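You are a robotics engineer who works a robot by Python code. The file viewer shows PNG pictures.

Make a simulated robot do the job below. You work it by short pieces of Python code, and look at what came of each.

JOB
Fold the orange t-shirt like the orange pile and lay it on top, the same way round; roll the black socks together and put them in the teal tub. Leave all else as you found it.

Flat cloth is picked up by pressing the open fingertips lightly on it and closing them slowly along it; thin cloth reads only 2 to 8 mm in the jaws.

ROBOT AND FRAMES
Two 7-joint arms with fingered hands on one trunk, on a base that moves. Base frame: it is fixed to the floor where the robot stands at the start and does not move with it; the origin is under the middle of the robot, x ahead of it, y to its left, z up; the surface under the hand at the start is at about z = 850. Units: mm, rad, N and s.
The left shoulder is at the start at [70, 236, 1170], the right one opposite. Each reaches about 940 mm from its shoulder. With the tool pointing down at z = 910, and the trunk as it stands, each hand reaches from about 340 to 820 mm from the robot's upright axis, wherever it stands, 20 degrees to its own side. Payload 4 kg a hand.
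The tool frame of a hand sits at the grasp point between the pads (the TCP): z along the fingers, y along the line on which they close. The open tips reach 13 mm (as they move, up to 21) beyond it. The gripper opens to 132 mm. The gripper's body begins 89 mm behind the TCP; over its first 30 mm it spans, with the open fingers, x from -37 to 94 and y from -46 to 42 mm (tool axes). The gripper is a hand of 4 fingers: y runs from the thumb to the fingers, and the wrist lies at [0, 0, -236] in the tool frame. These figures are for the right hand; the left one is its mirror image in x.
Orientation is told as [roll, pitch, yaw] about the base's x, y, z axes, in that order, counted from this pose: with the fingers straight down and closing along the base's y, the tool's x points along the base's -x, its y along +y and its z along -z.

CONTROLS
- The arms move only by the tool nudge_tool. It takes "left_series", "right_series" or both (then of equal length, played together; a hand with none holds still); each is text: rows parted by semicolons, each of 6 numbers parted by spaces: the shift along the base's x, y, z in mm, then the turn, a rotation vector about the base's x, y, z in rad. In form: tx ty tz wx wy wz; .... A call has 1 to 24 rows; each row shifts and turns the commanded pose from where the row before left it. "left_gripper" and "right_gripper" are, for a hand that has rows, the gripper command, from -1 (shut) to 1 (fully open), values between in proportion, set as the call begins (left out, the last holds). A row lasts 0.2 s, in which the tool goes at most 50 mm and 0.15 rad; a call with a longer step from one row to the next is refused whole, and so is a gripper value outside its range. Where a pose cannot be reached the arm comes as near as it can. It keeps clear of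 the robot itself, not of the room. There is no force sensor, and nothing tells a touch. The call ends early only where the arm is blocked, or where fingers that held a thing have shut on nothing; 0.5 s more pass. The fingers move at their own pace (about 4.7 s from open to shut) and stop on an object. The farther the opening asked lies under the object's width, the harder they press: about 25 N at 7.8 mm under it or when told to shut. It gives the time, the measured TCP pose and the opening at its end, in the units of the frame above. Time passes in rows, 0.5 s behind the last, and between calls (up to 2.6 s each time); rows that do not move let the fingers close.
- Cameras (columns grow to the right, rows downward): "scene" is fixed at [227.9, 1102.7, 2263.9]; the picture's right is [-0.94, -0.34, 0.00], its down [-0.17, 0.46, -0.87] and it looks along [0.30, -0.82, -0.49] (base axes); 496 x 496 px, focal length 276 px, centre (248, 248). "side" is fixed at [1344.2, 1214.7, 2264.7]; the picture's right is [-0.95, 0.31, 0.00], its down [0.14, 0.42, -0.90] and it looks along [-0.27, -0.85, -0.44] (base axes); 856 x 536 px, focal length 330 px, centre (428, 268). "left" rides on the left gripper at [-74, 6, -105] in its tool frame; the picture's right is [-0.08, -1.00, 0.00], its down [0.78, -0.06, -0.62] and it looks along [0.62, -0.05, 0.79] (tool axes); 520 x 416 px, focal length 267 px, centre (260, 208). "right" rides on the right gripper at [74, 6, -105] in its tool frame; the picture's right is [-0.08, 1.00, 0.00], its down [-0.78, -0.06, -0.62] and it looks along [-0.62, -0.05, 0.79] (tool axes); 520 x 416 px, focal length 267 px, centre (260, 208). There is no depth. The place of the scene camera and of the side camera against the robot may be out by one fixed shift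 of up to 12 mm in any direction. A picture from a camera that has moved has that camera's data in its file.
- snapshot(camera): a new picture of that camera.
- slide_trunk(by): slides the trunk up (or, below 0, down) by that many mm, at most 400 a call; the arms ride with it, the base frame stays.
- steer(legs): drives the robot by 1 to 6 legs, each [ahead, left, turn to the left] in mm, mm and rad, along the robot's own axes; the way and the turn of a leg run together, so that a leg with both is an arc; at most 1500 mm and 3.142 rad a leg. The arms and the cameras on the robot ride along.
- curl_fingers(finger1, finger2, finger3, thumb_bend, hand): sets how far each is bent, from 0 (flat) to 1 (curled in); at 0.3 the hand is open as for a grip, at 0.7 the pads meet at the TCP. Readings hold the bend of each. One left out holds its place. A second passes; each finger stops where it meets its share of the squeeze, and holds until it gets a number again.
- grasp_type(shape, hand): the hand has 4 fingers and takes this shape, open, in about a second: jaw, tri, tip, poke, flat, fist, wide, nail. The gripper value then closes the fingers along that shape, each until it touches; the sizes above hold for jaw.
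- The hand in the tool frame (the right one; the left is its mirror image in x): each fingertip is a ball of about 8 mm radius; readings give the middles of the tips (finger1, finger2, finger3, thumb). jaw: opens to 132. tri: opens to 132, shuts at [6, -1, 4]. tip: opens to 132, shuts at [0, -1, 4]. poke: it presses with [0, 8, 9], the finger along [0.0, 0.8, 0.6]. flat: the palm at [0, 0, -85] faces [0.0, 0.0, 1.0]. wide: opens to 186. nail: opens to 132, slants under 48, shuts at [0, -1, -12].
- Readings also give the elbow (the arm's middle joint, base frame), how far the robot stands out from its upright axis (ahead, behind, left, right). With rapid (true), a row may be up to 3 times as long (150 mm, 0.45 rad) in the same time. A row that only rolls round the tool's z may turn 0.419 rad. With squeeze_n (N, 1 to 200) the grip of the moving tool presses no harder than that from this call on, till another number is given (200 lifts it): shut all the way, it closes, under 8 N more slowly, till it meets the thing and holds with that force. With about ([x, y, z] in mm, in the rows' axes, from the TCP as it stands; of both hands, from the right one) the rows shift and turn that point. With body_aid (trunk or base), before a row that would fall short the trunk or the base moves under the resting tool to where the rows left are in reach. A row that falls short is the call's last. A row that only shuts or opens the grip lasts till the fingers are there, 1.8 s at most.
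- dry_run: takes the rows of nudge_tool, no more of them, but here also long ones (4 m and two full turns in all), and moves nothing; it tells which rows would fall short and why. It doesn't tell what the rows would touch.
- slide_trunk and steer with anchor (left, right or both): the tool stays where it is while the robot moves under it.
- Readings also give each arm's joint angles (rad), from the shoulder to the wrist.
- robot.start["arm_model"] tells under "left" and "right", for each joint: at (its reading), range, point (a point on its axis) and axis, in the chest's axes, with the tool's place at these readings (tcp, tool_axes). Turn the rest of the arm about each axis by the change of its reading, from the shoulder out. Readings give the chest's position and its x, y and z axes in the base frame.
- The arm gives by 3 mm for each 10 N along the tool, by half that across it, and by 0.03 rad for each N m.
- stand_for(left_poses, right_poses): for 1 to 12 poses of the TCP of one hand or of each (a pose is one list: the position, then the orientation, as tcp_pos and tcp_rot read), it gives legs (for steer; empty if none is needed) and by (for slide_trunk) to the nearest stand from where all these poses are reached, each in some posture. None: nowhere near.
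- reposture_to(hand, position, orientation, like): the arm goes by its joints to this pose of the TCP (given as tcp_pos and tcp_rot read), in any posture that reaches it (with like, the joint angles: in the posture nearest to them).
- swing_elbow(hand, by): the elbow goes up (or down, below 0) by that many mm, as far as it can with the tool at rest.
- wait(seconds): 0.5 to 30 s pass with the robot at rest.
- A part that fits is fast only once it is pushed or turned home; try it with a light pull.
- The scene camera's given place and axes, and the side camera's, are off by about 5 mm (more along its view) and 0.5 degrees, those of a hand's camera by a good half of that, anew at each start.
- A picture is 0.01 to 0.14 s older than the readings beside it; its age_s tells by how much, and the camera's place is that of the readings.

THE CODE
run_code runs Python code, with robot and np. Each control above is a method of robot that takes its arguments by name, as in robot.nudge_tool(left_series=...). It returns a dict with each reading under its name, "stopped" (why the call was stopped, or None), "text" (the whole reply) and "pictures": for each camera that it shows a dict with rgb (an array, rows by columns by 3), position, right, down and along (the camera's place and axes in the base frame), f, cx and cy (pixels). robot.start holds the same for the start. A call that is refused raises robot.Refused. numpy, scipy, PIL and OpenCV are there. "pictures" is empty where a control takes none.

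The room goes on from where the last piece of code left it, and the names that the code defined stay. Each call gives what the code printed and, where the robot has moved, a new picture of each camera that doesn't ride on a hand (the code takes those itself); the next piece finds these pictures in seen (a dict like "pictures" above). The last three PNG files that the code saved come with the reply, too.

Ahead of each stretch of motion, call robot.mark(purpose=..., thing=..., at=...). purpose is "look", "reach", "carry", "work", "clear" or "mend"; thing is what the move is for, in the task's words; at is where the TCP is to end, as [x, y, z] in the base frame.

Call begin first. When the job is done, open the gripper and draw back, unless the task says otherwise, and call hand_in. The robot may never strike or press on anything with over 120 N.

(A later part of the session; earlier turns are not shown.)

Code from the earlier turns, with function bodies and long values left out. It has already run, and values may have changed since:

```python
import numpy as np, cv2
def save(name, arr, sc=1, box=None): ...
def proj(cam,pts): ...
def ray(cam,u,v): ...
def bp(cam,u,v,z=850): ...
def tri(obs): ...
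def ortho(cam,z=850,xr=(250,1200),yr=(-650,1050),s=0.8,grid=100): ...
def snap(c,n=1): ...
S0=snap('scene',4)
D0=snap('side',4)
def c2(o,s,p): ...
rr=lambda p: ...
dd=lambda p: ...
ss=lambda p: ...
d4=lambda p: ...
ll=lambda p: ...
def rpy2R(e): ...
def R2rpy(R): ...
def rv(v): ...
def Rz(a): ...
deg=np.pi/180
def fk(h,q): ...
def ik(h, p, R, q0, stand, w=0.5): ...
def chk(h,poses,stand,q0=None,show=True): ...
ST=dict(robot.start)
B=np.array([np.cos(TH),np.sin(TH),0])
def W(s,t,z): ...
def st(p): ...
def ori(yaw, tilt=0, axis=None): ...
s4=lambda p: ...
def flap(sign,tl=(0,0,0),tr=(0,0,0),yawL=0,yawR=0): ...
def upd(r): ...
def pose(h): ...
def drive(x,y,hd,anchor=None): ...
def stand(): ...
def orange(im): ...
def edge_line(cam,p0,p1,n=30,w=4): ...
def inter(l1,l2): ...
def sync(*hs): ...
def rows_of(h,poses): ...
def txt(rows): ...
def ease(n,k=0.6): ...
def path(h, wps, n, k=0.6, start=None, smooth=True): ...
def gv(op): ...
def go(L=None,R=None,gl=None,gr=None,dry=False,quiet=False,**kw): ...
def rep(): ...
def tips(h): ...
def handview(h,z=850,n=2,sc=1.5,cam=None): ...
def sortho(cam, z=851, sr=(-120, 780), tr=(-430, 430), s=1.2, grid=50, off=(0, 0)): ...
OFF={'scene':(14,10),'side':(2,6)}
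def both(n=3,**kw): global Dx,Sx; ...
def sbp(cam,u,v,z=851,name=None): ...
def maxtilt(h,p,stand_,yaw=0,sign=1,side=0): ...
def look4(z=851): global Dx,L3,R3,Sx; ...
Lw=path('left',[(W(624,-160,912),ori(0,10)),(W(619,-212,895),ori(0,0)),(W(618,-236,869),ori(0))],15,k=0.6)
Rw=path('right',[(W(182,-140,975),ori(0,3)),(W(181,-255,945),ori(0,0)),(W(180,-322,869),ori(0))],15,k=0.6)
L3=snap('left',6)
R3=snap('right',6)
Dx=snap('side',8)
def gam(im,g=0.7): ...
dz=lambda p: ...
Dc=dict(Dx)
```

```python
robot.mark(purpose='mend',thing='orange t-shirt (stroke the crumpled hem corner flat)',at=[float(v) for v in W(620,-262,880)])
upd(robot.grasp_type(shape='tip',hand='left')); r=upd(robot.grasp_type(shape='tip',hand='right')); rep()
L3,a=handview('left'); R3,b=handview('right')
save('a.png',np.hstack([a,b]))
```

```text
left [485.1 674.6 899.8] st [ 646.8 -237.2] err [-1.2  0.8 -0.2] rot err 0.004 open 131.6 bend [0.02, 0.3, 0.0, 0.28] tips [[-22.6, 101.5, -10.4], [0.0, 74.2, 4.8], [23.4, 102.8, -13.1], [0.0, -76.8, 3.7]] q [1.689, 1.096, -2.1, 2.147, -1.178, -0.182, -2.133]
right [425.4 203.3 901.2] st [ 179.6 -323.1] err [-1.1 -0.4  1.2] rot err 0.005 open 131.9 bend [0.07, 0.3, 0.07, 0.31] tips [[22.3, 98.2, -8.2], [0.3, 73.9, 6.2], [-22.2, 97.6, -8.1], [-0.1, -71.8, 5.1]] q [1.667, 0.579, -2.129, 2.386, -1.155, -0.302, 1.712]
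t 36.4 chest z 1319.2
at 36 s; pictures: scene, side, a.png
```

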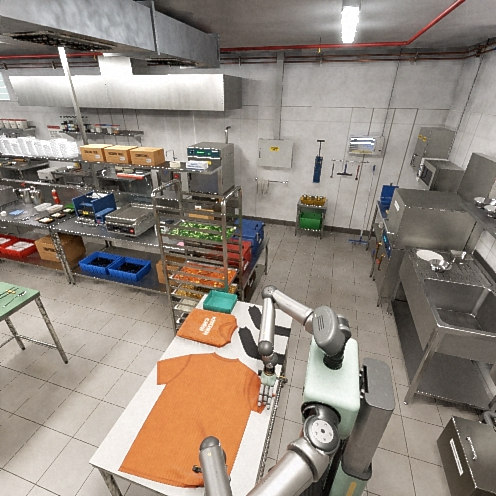

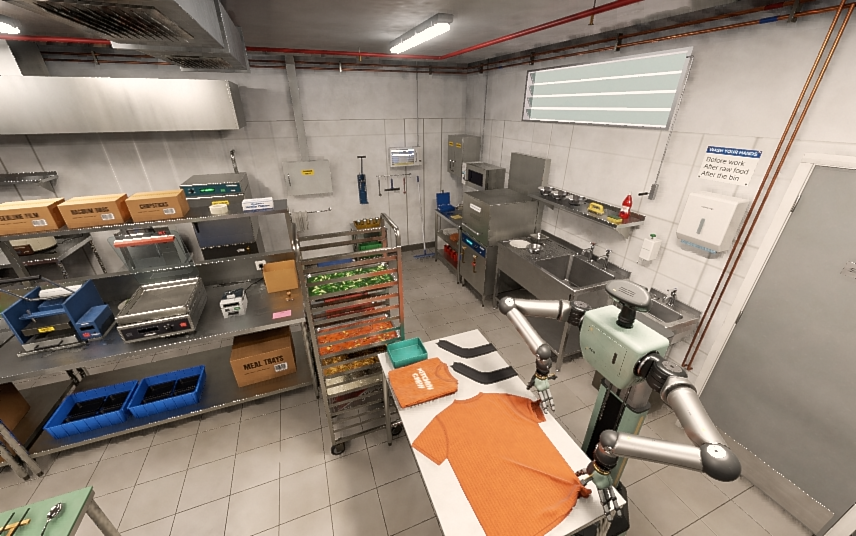

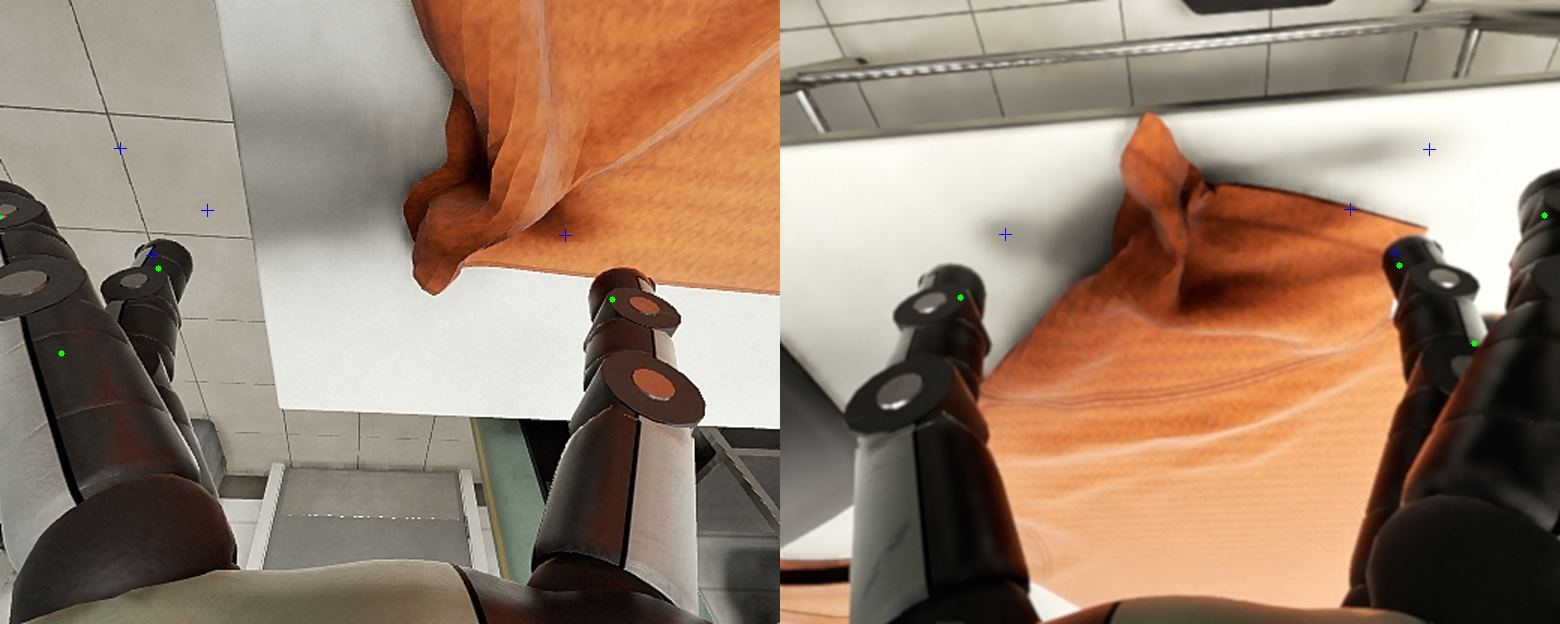

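```python
def at(pt,R,tp): return (np.array(pt)-R@np.array(tp,float),R)
F2=(0,74,4.8)
Rl=rv(B*-10*deg)@ori(0)
a=path('left',[at(W(662,-222,872),Rl,F2),at(W(636,-222,866),Rl,F2),at(W(632,-222,858),Rl,F2)],7,k=0.5)
b=path('left',[at(W(685,-262,858),Rl,F2)],8,k=0.5,start=a[-1])
go(a+[a[-1]]+b)
L3,a=handview('left'); save('a.png',a)
x,y,hh,z=stand()
for zc in (1320,1400,1455):
  for tl in(-20,-30,-40):
    for side in (0,20):
        R=rv(B*side*deg)@ori(90,tl); q,e,er=ik('right',W(176,-368,875),R,np.array(ST['right_joint angles']),(x,y,hh,zc))
        print(zc,tl,side,'%.1f %.3f'%(e,er),np.round(q,2).tolist())
```

```text
left [460.9 639.7 875.8] st [ 613.4 -263.3] err [-1.3  0.3  0.2] rot err 0.006 open 131.9 bend [0.02, 0.31, 0.0, 0.28] tips [[-22.6, 101.5, -10.4], [-0.1, 72.9, 6.3], [22.8, 103.3, -12.0], [0.0, -76.8, 3.7]] q [1.583, 1.176, -2.094, 2.176, -0.995, -0.18, -2.229]
right [425.3 203.2 901.1] st [ 179.5 -323.2] err [-1.2 -0.5  1.1] rot err 0.005 open 131.4 bend [0.02, 0.3, 0.01, 0.3] tips [[22.4, 102.5, -12.2], [0.4, 74.0, 5.8], [-22.9, 103.7, -12.2], [0.0, -75.0, 2.9]] q [1.662, 0.579, -2.131, 2.382, -1.152, -0.305, 1.709]
t 40.1 chest z 1320.8
1320 -20 0 16.8 0.036 [1.47, 0.14, -2.38, 2.48, -1.44, -0.91, 0.89]
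1320 -20 20 14.6 0.035 [-0.58, 0.36, 0.16, 2.48, -1.44, -0.87, -1.4]
1320 -30 0 20.4 0.111 [1.53, -0.15, -2.54, 2.48, -1.44, -0.94, 1.22]
1320 -30 20 15.0 0.066 [1.24, 0.38, -2.54, 2.48, -1.44, -1.69, 0.93]
1320 -40 0 2.8 0.009 [0.22, 0.8, -1.31, 2.48, -1.44, -1.87, -0.34]
1320 -40 20 1.8 0.006 [1.09, 0.57, -2.41, 2.48, -1.44, -1.88, 0.72]
1400 -20 0 0.0 0.000 [1.37, 0.21, -2.54, 2.31, -1.07, -1.1, 0.51]
1400 -20 20 22.0 0.208 [1.18, 0.23, -2.54, 2.34, -1.44, -1.49, 0.99]
1400 -30 0 0.0 0.000 [0.84, 0.66, -2.01, 2.29, -1.24, -1.53, -0.0]
1400 -30 20 12.2 0.116 [1.1, 0.3, -2.54, 2.28, -1.44, -1.67, 0.95]
1400 -40 0 0.0 0.000 [0.88, 0.56, -2.22, 2.24, -1.09, -1.77, 0.04]
1400 -40 20 3.6 0.036 [1.01, 0.36, -2.54, 2.2, -1.44, -1.88, 0.94]
1455 -20 0 0.0 0.000 [1.24, 0.37, -2.54, 2.16, -0.68, -1.15, -0.03]
1455 -20 20 0.0 0.000 [1.05, 0.9, -2.54, 2.15, 0.42, -0.75, -1.27]
1455 -30 0 0.0 0.000 [1.1, 0.19, -2.54, 2.09, -1.22, -1.38, 0.6]
1455 -30 20 19.4 0.184 [0.98, 0.24, -2.54, 2.09, -1.44, -1.68, 0.98]
1455 -40 0 0.0 0.000 [0.86, 0.39, -2.33, 2.02, -1.27, -1.72, 0.39]
1455 -40 20 10.0 0.099 [0.89, 0.28, -2.54, 1.99, -1.44, -1.87, 0.99]
at 40 s; pictures: scene, side, a.png
```

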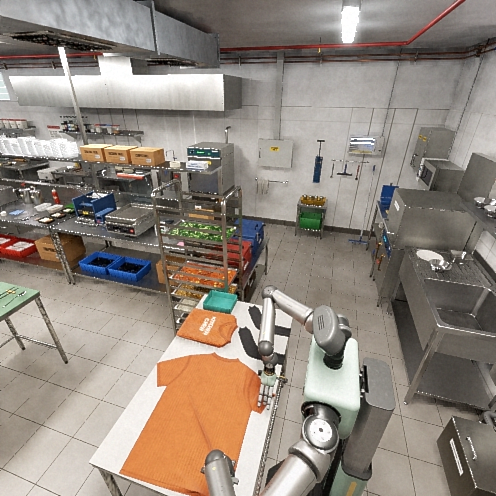

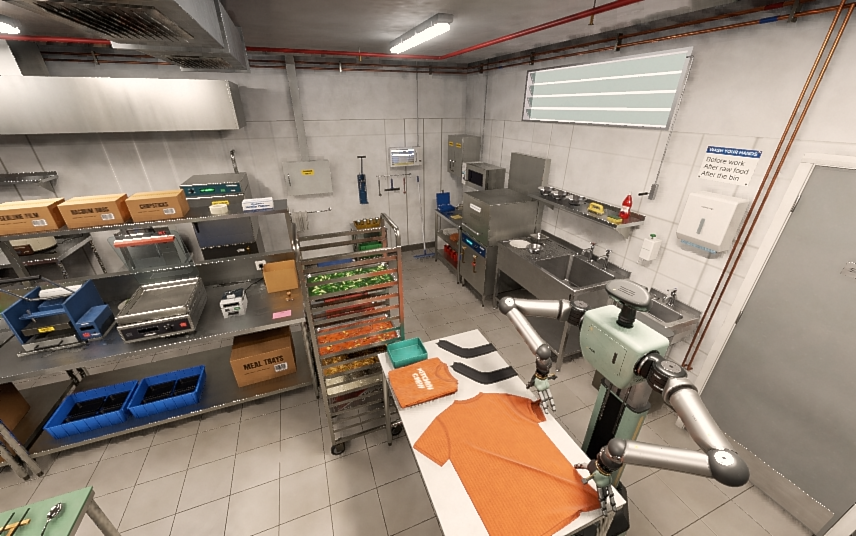

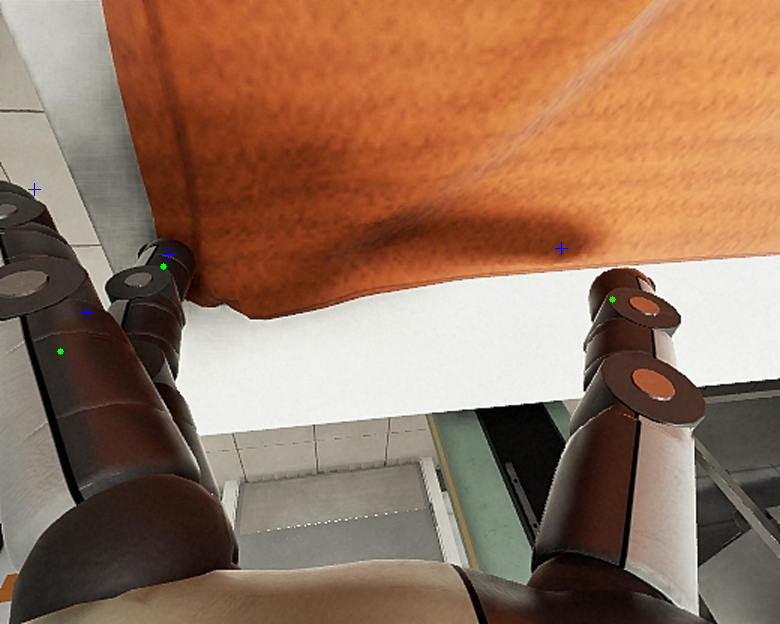

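```python
look4()
save('c.png',gam(L3['rgb']),4,(60,120,360,260))
for p in [(105,0),(150,225),(190,302),(225,307),(255,320),(370,295),(780,255)]: print(p,sbp(L3,p[0]/1.5,p[1]/1.5,852))
print(tips('left'),[st(t) for t in tips('left')])
```

```text
(105, 0) [ 680.7 -194.2]
(150, 225) [ 686.4 -250.9]
(190, 302) [ 681.2 -281.6]
(225, 307) [ 669.6 -284.5]
(255, 320) [ 659.7 -291.5]
(370, 295) [ 614.9 -281.5]
(780, 255) [ 425.9 -267.7]
[[478.  742.6 869. ]
 [457.2 710.4 857.3]
 [432.5 742.2 870.3]
 [465.  563.5 885.1]] [array([ 715.1, -240.5]), array([ 684.2, -263. ]), array([ 717.2, -285.9]), array([ 537. , -263.4])]
at 40 s; pictures: a.png, b.png, c.png
```

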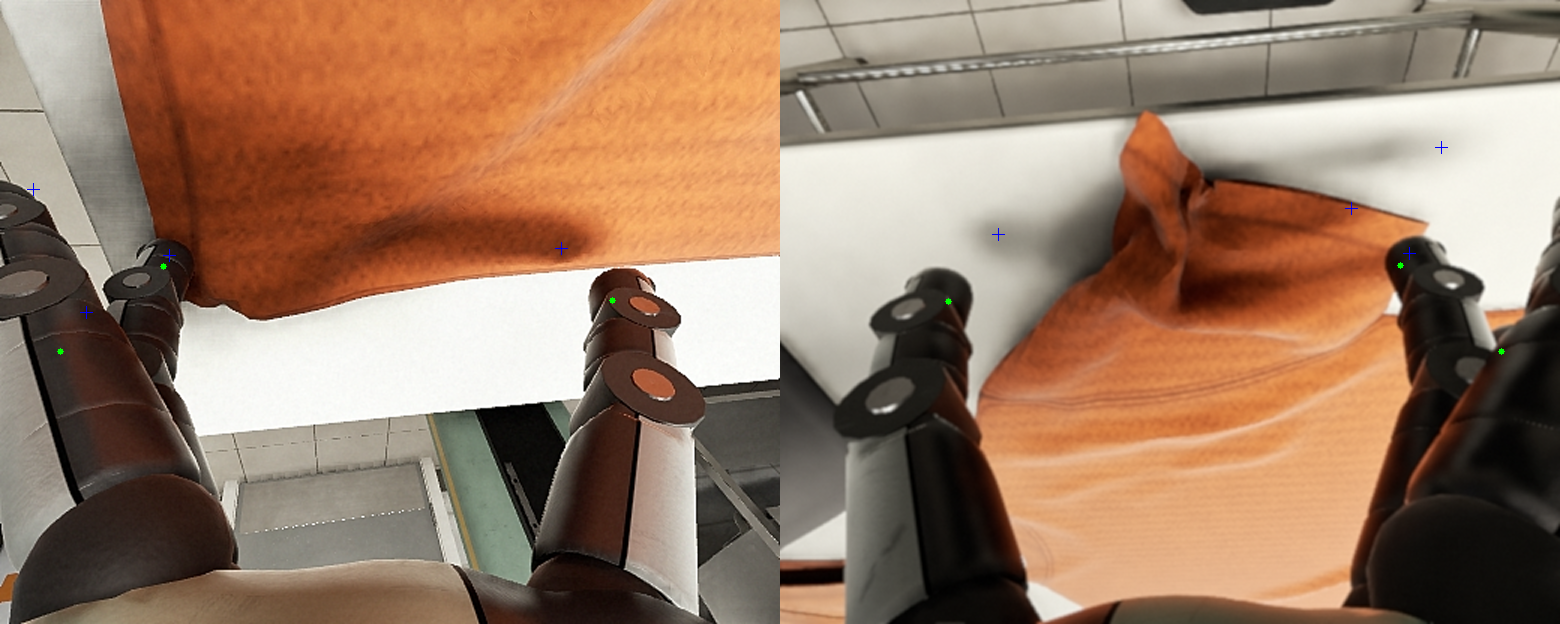

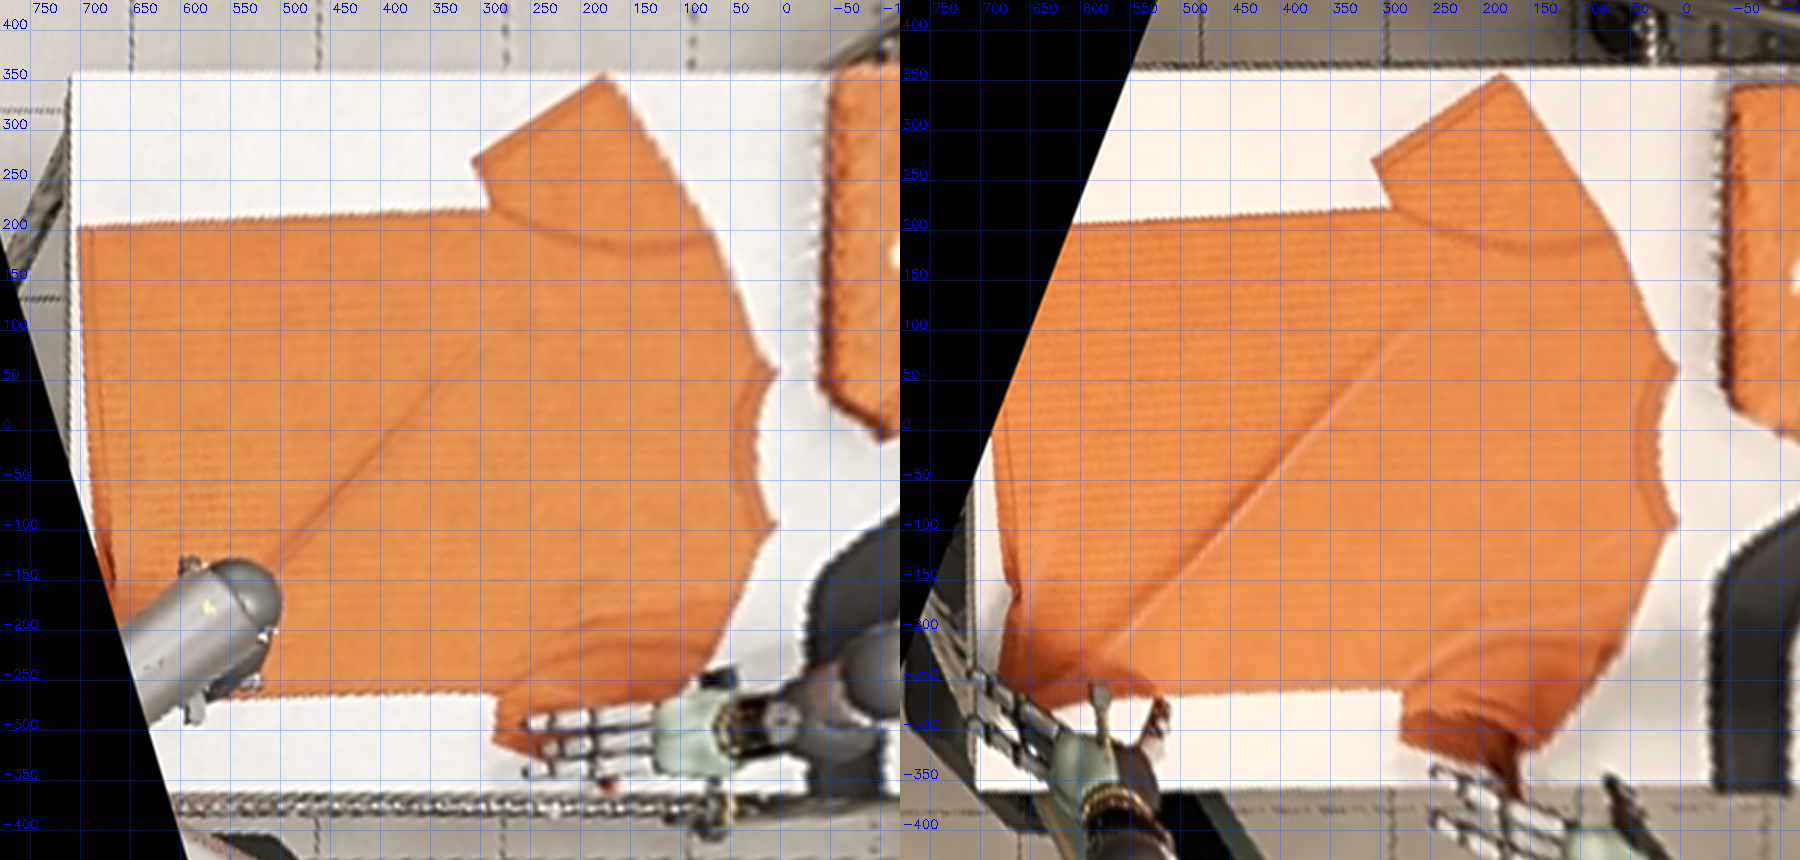

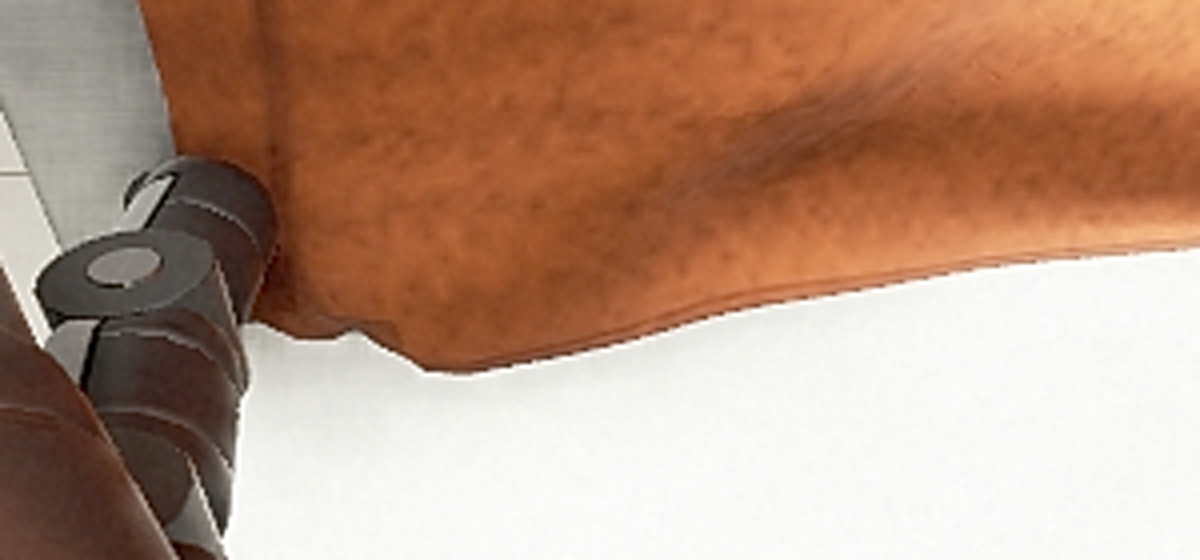

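```python
Lw=path('left',[(W(630,-268,900),rv(B*-6*deg)@ori(20)),(W(662,-272,896),ori(90))],18,k=0.5)
Rw=path('right',[(W(178,-340,922),ori(25,-3)),(W(176,-366,912),ori(90,-12))],18,k=0.5)
r=robot.dry_run(left_series=txt(rows_of('left',Lw)),right_series=txt(rows_of('right',Rw))); print(r['text'])
if 'every row' in r['text']:
    robot.mark(purpose='reach',thing='orange t-shirt (near side edge at the hem, and sleeve tip)',at=[float(v) for v in W(662,-272,863)])
    Lo,Ro=L3,R3
    go(Lw,Rw,30,42)
    L3,a=handview('left'); R3,b=handview('right'); save('a.png',np.hstack([a,b]))
```

```text
right hand would fall short: row 8, 9, 10, 11, 14 (row 8: joint 4, 5 at its end (1 is at the shoulder); short by 5.0 mm and 0.105 rad; the last pose is in reach with the trunk moved by 50.0 mm; with body_aid the robot looks for a place from which the rows are in reach)
left fingertips at the last pose, as now bent (base frame): [[346.0, 705.0, 907.0], [375.0, 683.0, 891.0], [346.0, 659.0, 908.0], [524.0, 692.0, 892.0]]
right fingertips at the last pose, as now bent (base frame): [[281.0, 168.0, 903.0], [310.0, 192.0, 893.0], [277.0, 214.0, 903.0], [456.0, 200.0, 925.0]]
at 40 s; pictures: scene, side
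```

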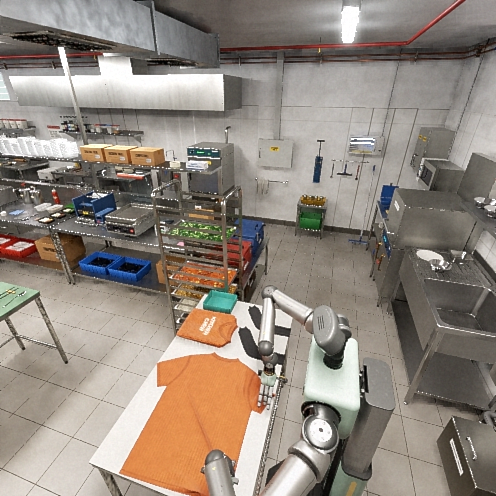

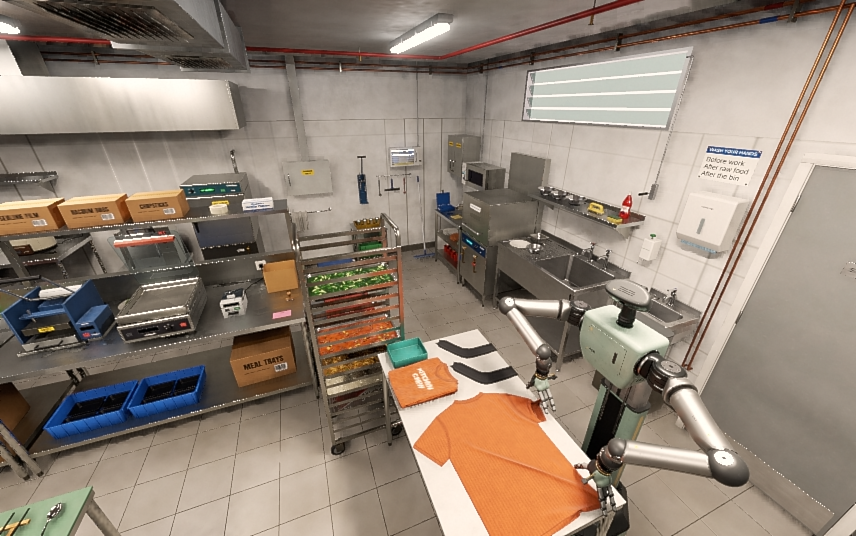

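```python
robot.mark(purpose='reach',thing='orange t-shirt (near side edge at the hem, and sleeve tip)',at=[float(v) for v in W(662,-272,863)])
Lo,Ro=L3,R3
upd(robot.slide_trunk(by=60)); sync()
Lw=path('left',[(W(662,-272,896),ori(90))],18,k=0.5)
Rw=path('right',[(W(178,-335,935),ori(45,-3)),(W(176,-366,910),ori(90,-12))],18,k=0.5)
r=robot.dry_run(left_series=txt(rows_of('left',Lw)),right_series=txt(rows_of('right',Rw))); print(r['text'])
if 'every row' in r['text']:
    go(Lw,Rw,30,42)
    L3,a=handview('left'); R3,b=handview('right'); save('a.png',np.hstack([a,b]))
```

```text
every row is in reach
left fingertips at the last pose, as now bent (base frame): [[347.0, 704.0, 908.0], [375.0, 683.0, 891.0], [347.0, 658.0, 909.0], [525.0, 691.0, 893.0]]
right fingertips at the last pose, as now bent (base frame): [[282.0, 168.0, 902.0], [311.0, 193.0, 891.0], [278.0, 214.0, 902.0], [457.0, 201.0, 923.0]]
left [449.  686.9 897.2] st [ 661.1 -272.5] err [-0.5 -0.9  1.2] rot err 0.004 open 30.1 bend [0.02, 0.61, 0.01, 0.61] tips [[-22.6, 100.7, -10.6], [-0.5, 21.8, 4.6], [22.8, 103.3, -12.0], [0.0, -24.3, 4.3]] q [1.45, 1.154, -2.051, 2.115, -1.073, -0.337, -0.67]
right [382.8 197.8 910.8] st [ 176.5 -365.9] err [0.1 0.5 0.8] rot err 0.013 open 41.7 bend [0.02, 0.58, 0.01, 0.57] tips [[23.5, 100.7, -10.5], [0.5, 29.0, 4.5], [-23.7, 101.2, -12.2], [0.8, -30.9, 4.6]] q [1.482, 0.422, -2.307, 2.459, -1.173, -0.826, 0.391]
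t 46.3 chest z 1379.7
at 46 s; pictures: scene, side, a.png
```

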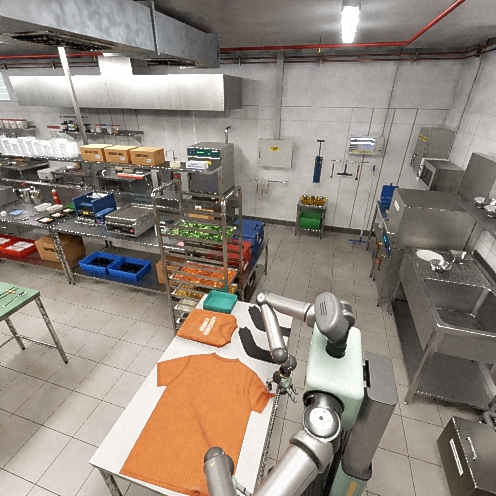

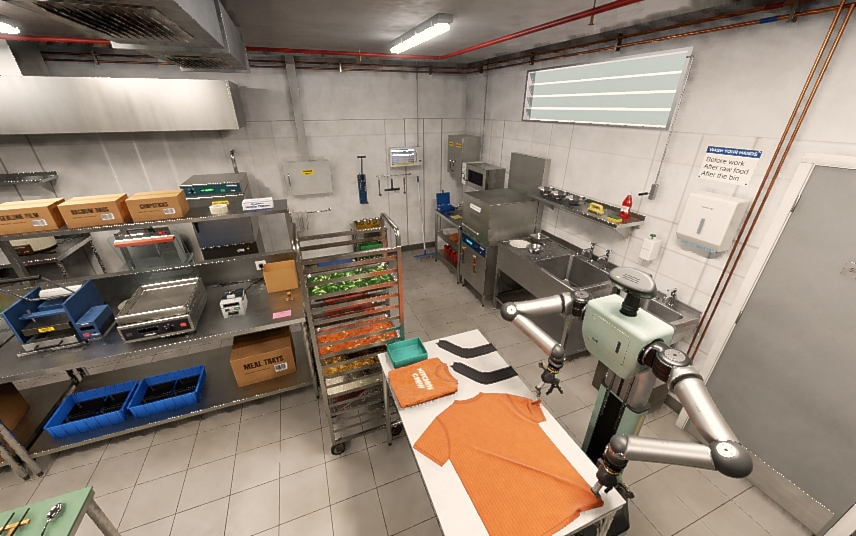

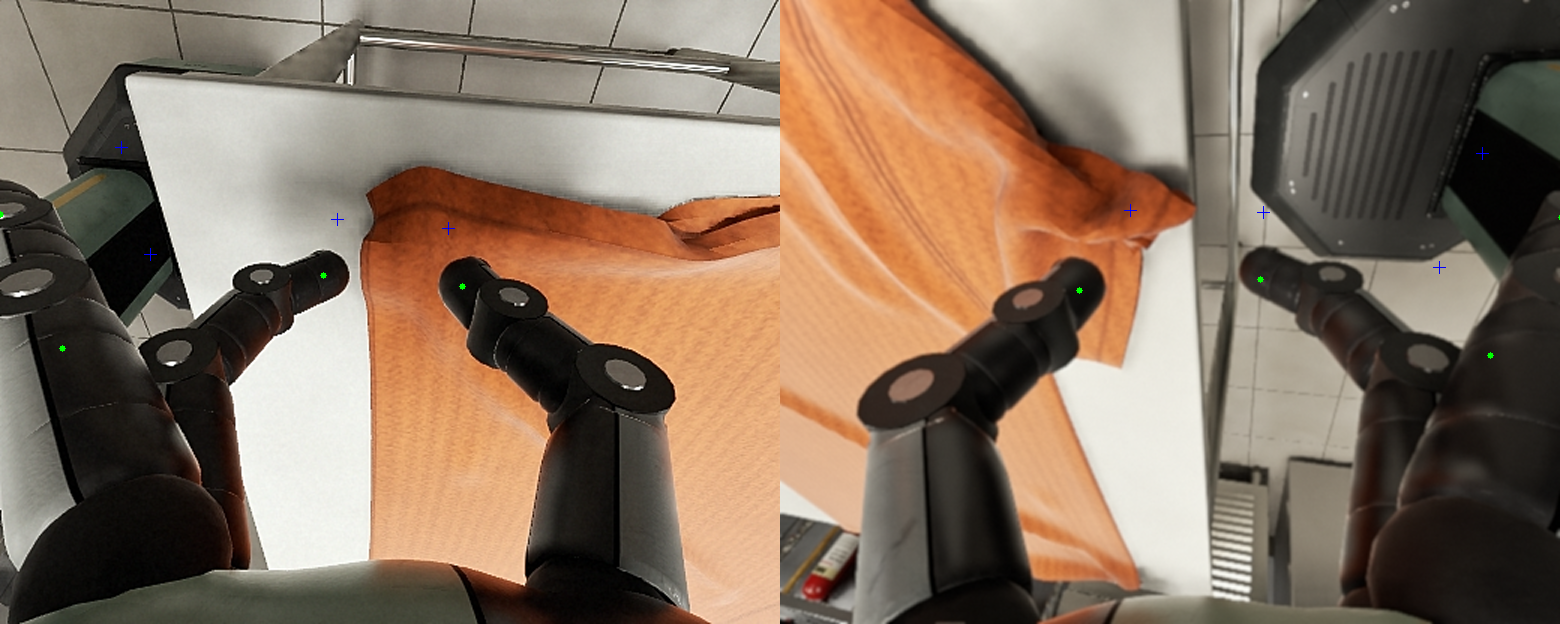

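```python
def T(*obs):
    p,e=tri([(c,u/1.5,v/1.5) for c,u,v in obs]); return np.r_[st(p),p[2]],np.round(e,1)
print('tip',T((Ro,1145-780,111),(R3,1195-780,210)))
print('notch',T((Ro,1213-780,182),(R3,1143-780,249)))
print('lowcorner',T((Ro,1428-780,223),(R3,1122-780,367)))
print('hem arch',T((Lo,255,320),(L3,362,242)))
print('hem pt',T((Lo,190,302),(L3,366,193)))
for p in [(366,193),(420,166),(362,242),(372,300),(660,215)]: print(p,sbp(L3,p[0]/1.5,p[1]/1.5,852))
save('a.png',gam(snap('left',4)['rgb']),4,(200,80,520,240))
save('b.png',gam(snap('right',4)['rgb']),5,(130,60,370,270))
```

```text
tip (array([ 173.4, -366. ,  853.8]), array([1.1, 1.1]))
notch (array([ 197.2, -337.4,  846.9]), array([0.3, 0.3]))
lowcorner (array([ 296.6, -306.5,  834.8]), array([0.2, 0.2]))
hem arch (array([ 658. , -283.5,  861.7]), array([0.2, 0.2]))
hem pt (array([ 678.2, -280.9,  856.4]), array([2.8, 2.8]))
(366, 193) [ 674.3 -283. ]
(420, 166) [ 686.3 -263.4]
(362, 242) [ 652.9 -283.8]
(372, 300) [ 623. -278.]
(660, 215) [ 674.8 -165. ]
at 46 s; pictures: a.png, b.png
```

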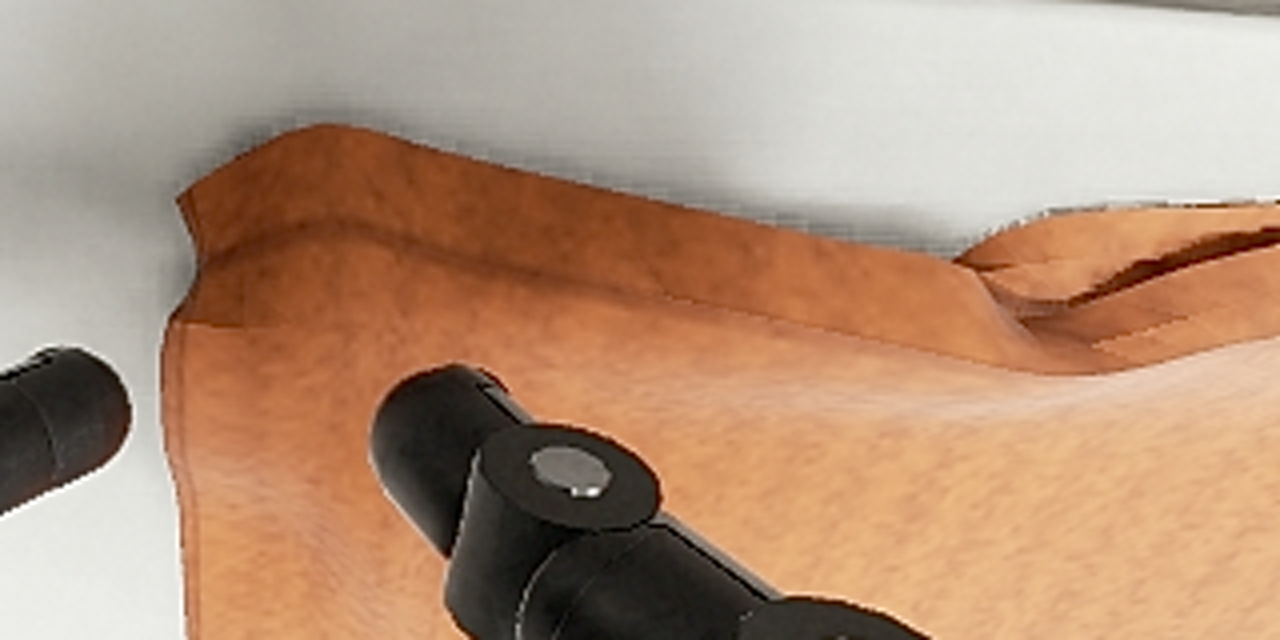

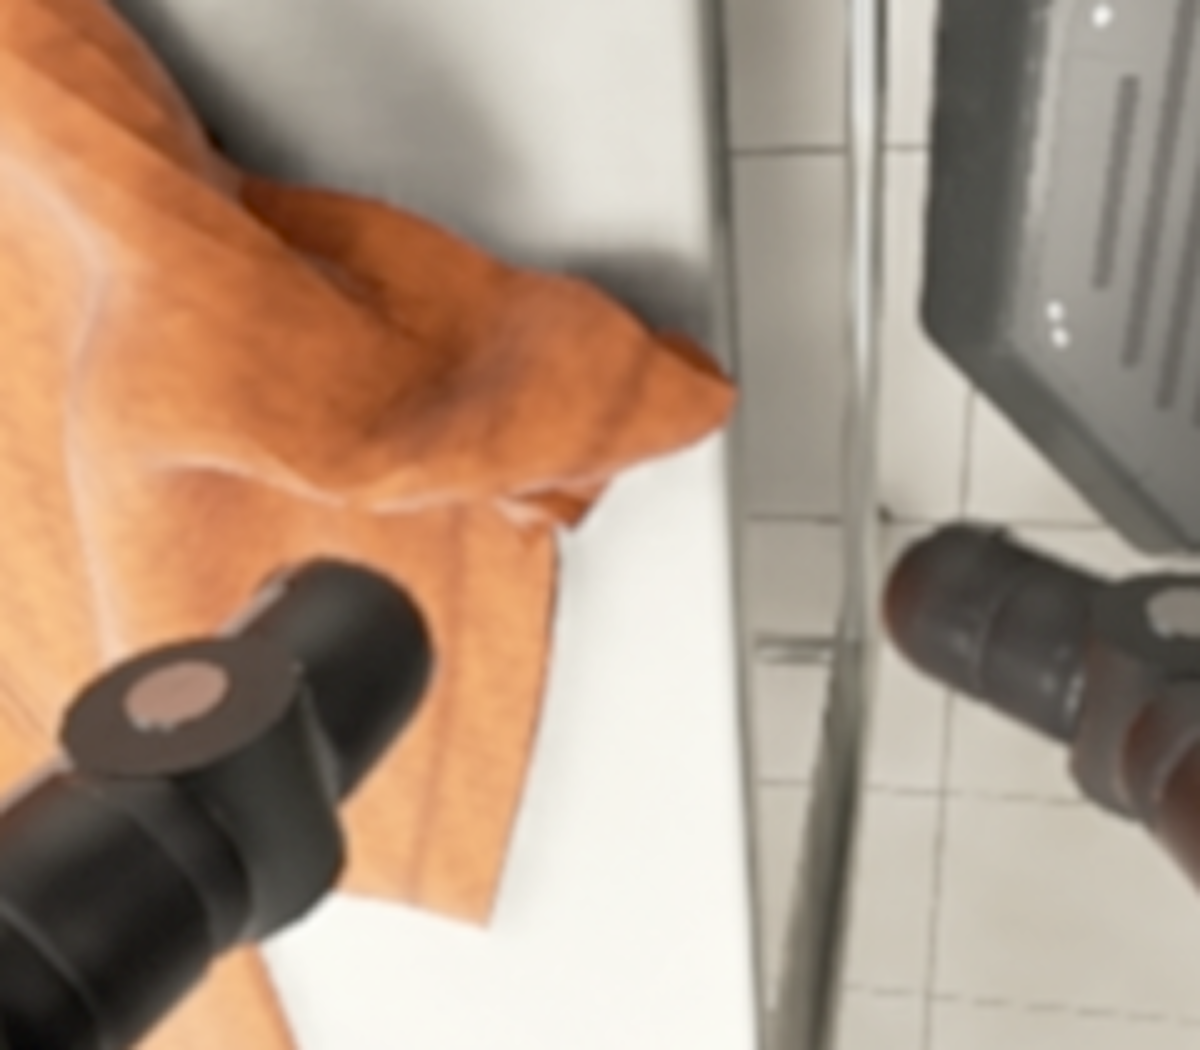

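```python
def TH_(op): return (0,-(op/2+9.5),4)
def FG_(op): return (0,op/2+7.7,4.8)
Rl=ori(90); Rr=ori(90,-20)
l1=path('left',[at(W(660,-250,857.5),Rl,TH_(30))],10)
r1=path('right',[at(W(175,-335,857),Rr,TH_(42))],6); r1+=path('right',[at(W(174,-355,857),Rr,TH_(42))],4,start=r1[-1])
r=robot.dry_run(left_series=txt(rows_of('left',l1)),right_series=txt(rows_of('right',r1))); print(r['text'])
if 'every row' in r['text']:
    go(l1,r1)
    L3,a=handview('left'); R3,b=handview('right'); save('a.png',np.hstack([a,b]))
    print(tips('left')[[1,3]],tips('right')[[1,3]])
```

```text
every row is in reach
left fingertips at the last pose, as now bent (base frame): [[344.0, 702.0, 872.0], [425.0, 683.0, 857.0], [345.0, 656.0, 874.0], [471.0, 686.0, 858.0]]
right fingertips at the last pose, as now bent (base frame): [[266.0, 165.0, 827.0], [338.0, 192.0, 837.0], [263.0, 211.0, 828.0], [394.0, 195.0, 858.0]]
left [447.3 684.7 864.6] st [ 659.  -274.3] err [ 0.2 -0.9  3.1] rot err 0.007 open 31.3 bend [0.02, 0.61, 0.01, 0.6] tips [[-22.6, 100.7, -10.6], [-0.5, 21.8, 4.6], [22.8, 103.3, -12.0], [0.0, -23.5, 2.8]] q [1.407, 1.107, -2.115, 2.053, -0.963, -0.374, -0.707]
right [364.7 194.2 851.5] st [ 173.9 -384.2] err [ 0.8 -0.   1.2] rot err 0.009 open 41.8 bend [0.02, 0.58, 0.01, 0.57] tips [[23.5, 100.7, -10.5], [0.5, 29.0, 4.5], [-22.6, 101.8, -11.1], [-0.1, -32.7, 4.1]] q [1.117, 0.459, -2.258, 2.313, -1.333, -1.232, 0.391]
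t 48.8 chest z 1380.2
[[425.5 683.9 859.9]
 [470.8 686.1 861.9]] [[339.1 192.2 837.3]
 [396.8 196.2 858.9]]
at 49 s; pictures: scene, side, a.png
```

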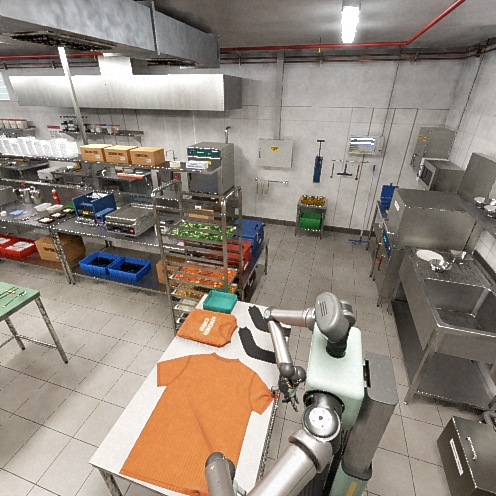

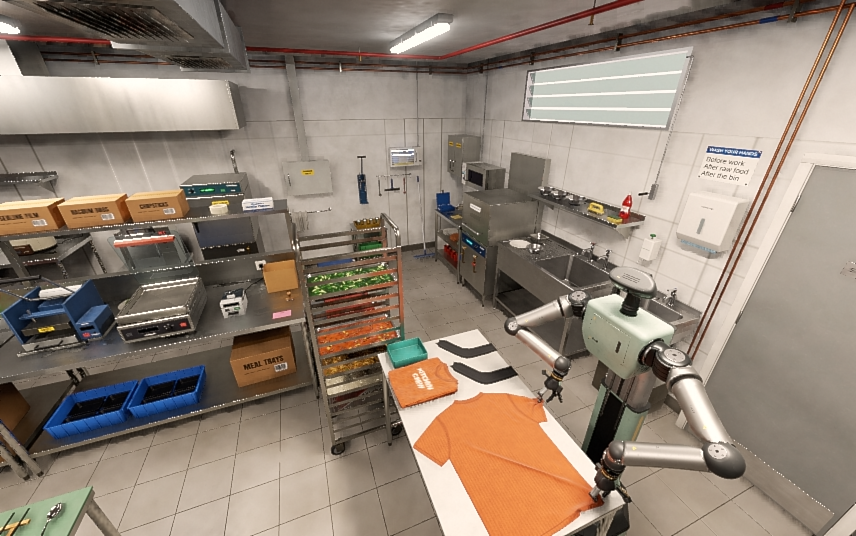

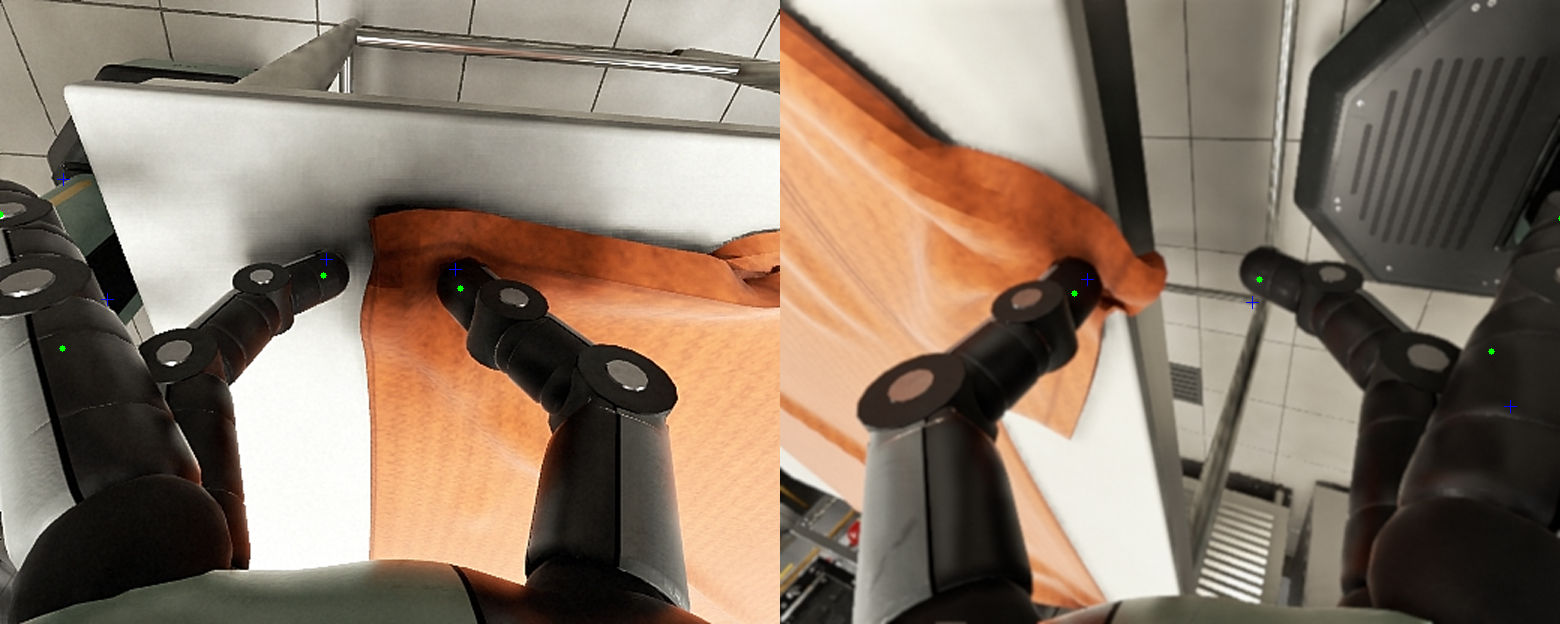

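```python
robot.mark(purpose='work',thing='orange t-shirt (fold the near side in)',at=[float(v) for v in W(660,-100,875)])
l1=[at(W(660,-250,858.5),Rl,TH_(max(30-5.6*(i+1),2))) for i in range(9)]
r1=[at(W(174,-355,857.5+(2 if i>6 else 0)),Rr,TH_(max(42-5.6*(i+1),2))) for i in range(9)]
pl,pr=l1[-1][0],r1[-1][0]
l1+=[(pl+[0,0,2],Rl),(pl+[0,0,4],Rl),(pl+B*2+[0,0,9],Rl),(pl+B*5+[0,0,16],Rl)]
r1+=[(pr+[0,0,2],Rr),(pr+[0,0,4],Rr),(pr+B*2+[0,0,12],ori(90,-17)),(pr+B*6+[0,0,24],ori(90,-13))]
go(l1,r1,0,0,squeeze_n=10)
L3,a=handview('left'); R3,b=handview('right'); save('a.png',np.hstack([a,b]))
save('b.png',np.hstack([cv2.resize(gam(L3['rgb'][100:280,180:380]),None,fx=4,fy=4,interpolation=cv2.INTER_CUBIC),cv2.resize(gam(R3['rgb'][100:280,140:340]),None,fx=4,fy=4,interpolation=cv2.INTER_CUBIC)]))
```

```text
left [465.7 685.1 879.9] st [ 658.4 -255.9] err [-0.4 -1.6  1.4] rot err 0.003 open 0.0 bend [0.21, 0.69, 0.15, 0.7] tips [[-23.3, 83.0, 2.5], [0.4, 9.5, 6.7], [23.2, 89.2, -1.6], [0.2, -10.5, 3.5]] q [1.445, 1.093, -2.087, 2.035, -1.019, -0.321, -0.693]
right [388.4 195.1 885. ] st [ 173.5 -360.5] err [-0.2 -0.5  1.3] rot err 0.007 open 7.3 bend [0.17, 0.76, 0.21, 0.61] tips [[23.0, 86.9, -0.5], [0.3, -5.0, 1.8], [-22.9, 82.9, 1.8], [0.0, -23.2, 2.9]] q [1.295, 0.552, -2.182, 2.381, -1.236, -0.923, 0.222]
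t 51.9 chest z 1379.9
at 52 s; pictures: scene, side, a.png, b.png
```

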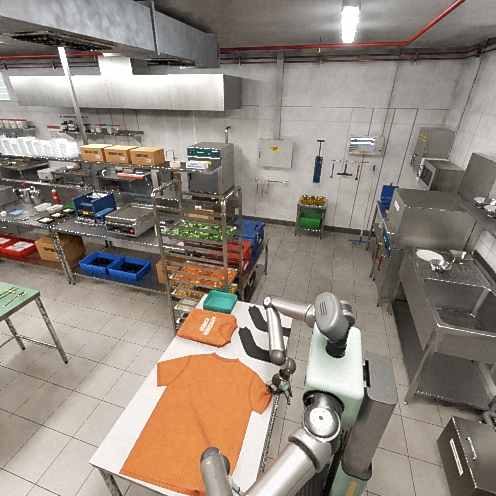

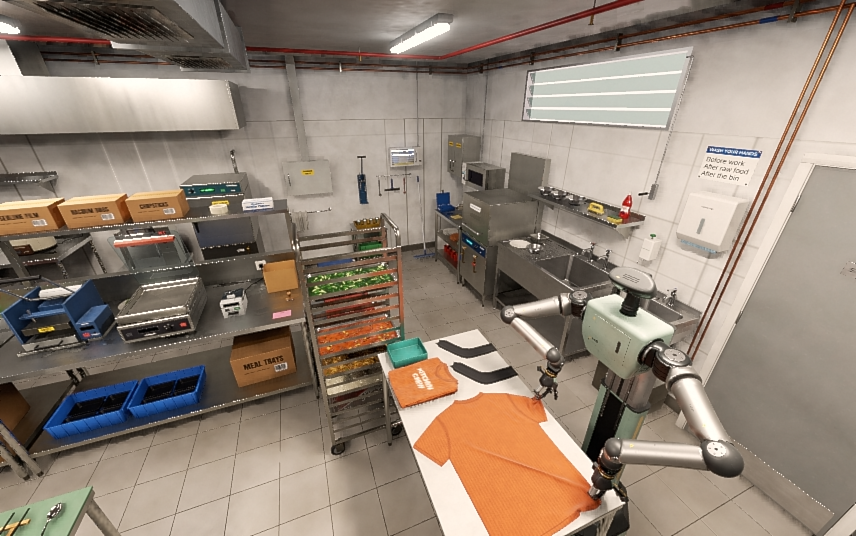

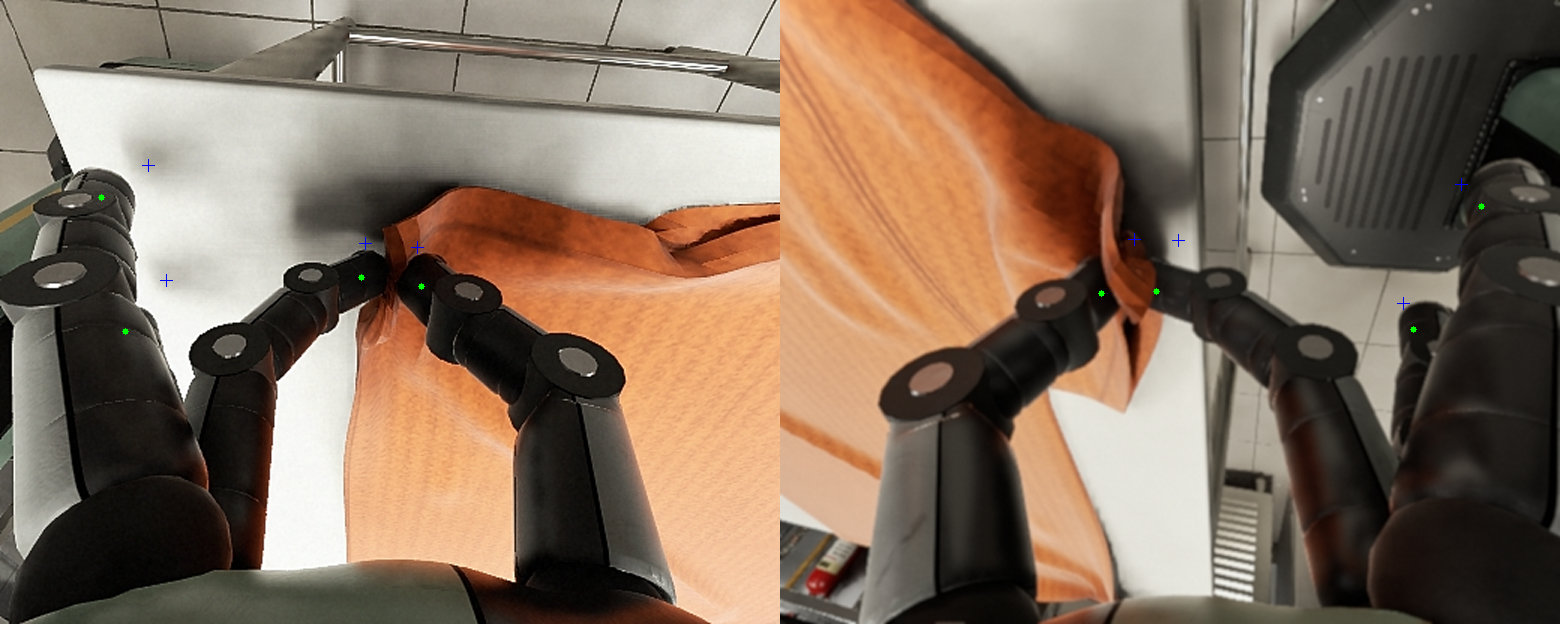

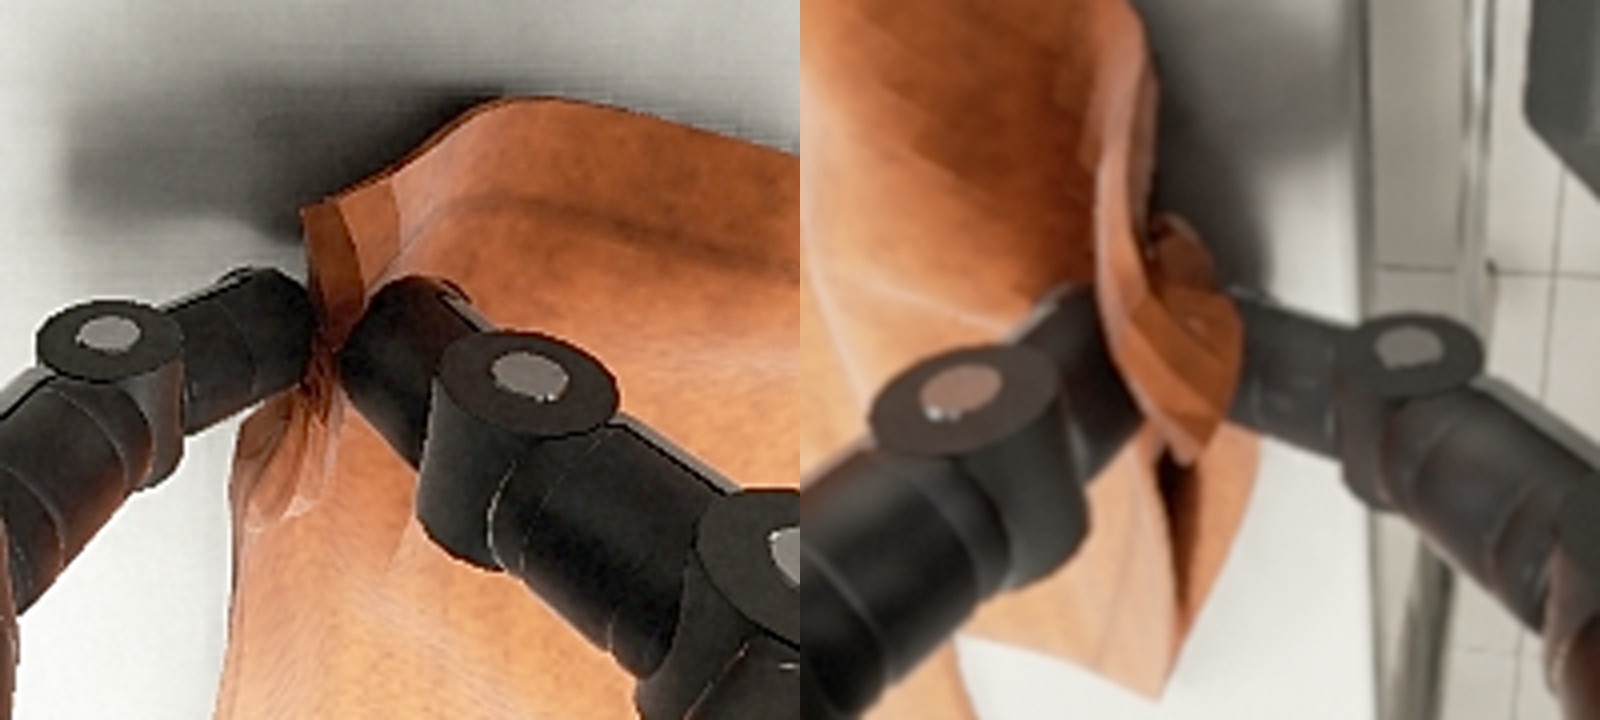

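```python
PL=(0,0,4); PR=(0,-14,2)
Lw=path('left',[at(W(660,-228,912),ori(90,3),PL),at(W(661,-195,934),ori(90,10),PL)],10,k=0.5)
Rw=path('right',[at(W(170,-270,965),ori(90,-6),PR),at(W(166,-174,1036),ori(90,0),PR)],10,k=0.5)
go(Lw,Rw)
look4(856)
```

```text
left [526.4 690.6 938.4] st [ 660.5 -195. ] err [-0.7 -0.5  0.5] rot err 0.005 open 0.0 bend [0.27, 0.69, 0.15, 0.7] tips [[-23.7, 76.9, 3.4], [0.4, 9.5, 6.7], [23.2, 89.2, -1.6], [0.2, -10.5, 3.5]] q [1.574, 0.941, -2.002, 1.789, -1.267, 0.044, -0.728]
right [ 560.2  196.7 1038.6] st [ 165.5 -188.9] err [-0.8 -0.5  0.6] rot err 0.007 open 7.1 bend [0.24, 0.75, 0.27, 0.61] tips [[22.7, 80.2, 2.6], [0.3, -5.0, 1.8], [-22.5, 77.2, 4.2], [0.0, -23.2, 2.9]] q [1.841, 0.649, -2.004, 2.079, -1.232, 0.063, -0.185]
t 55.1 chest z 1379.5
at 55 s; pictures: scene, side, a.png, b.png, c.png
```

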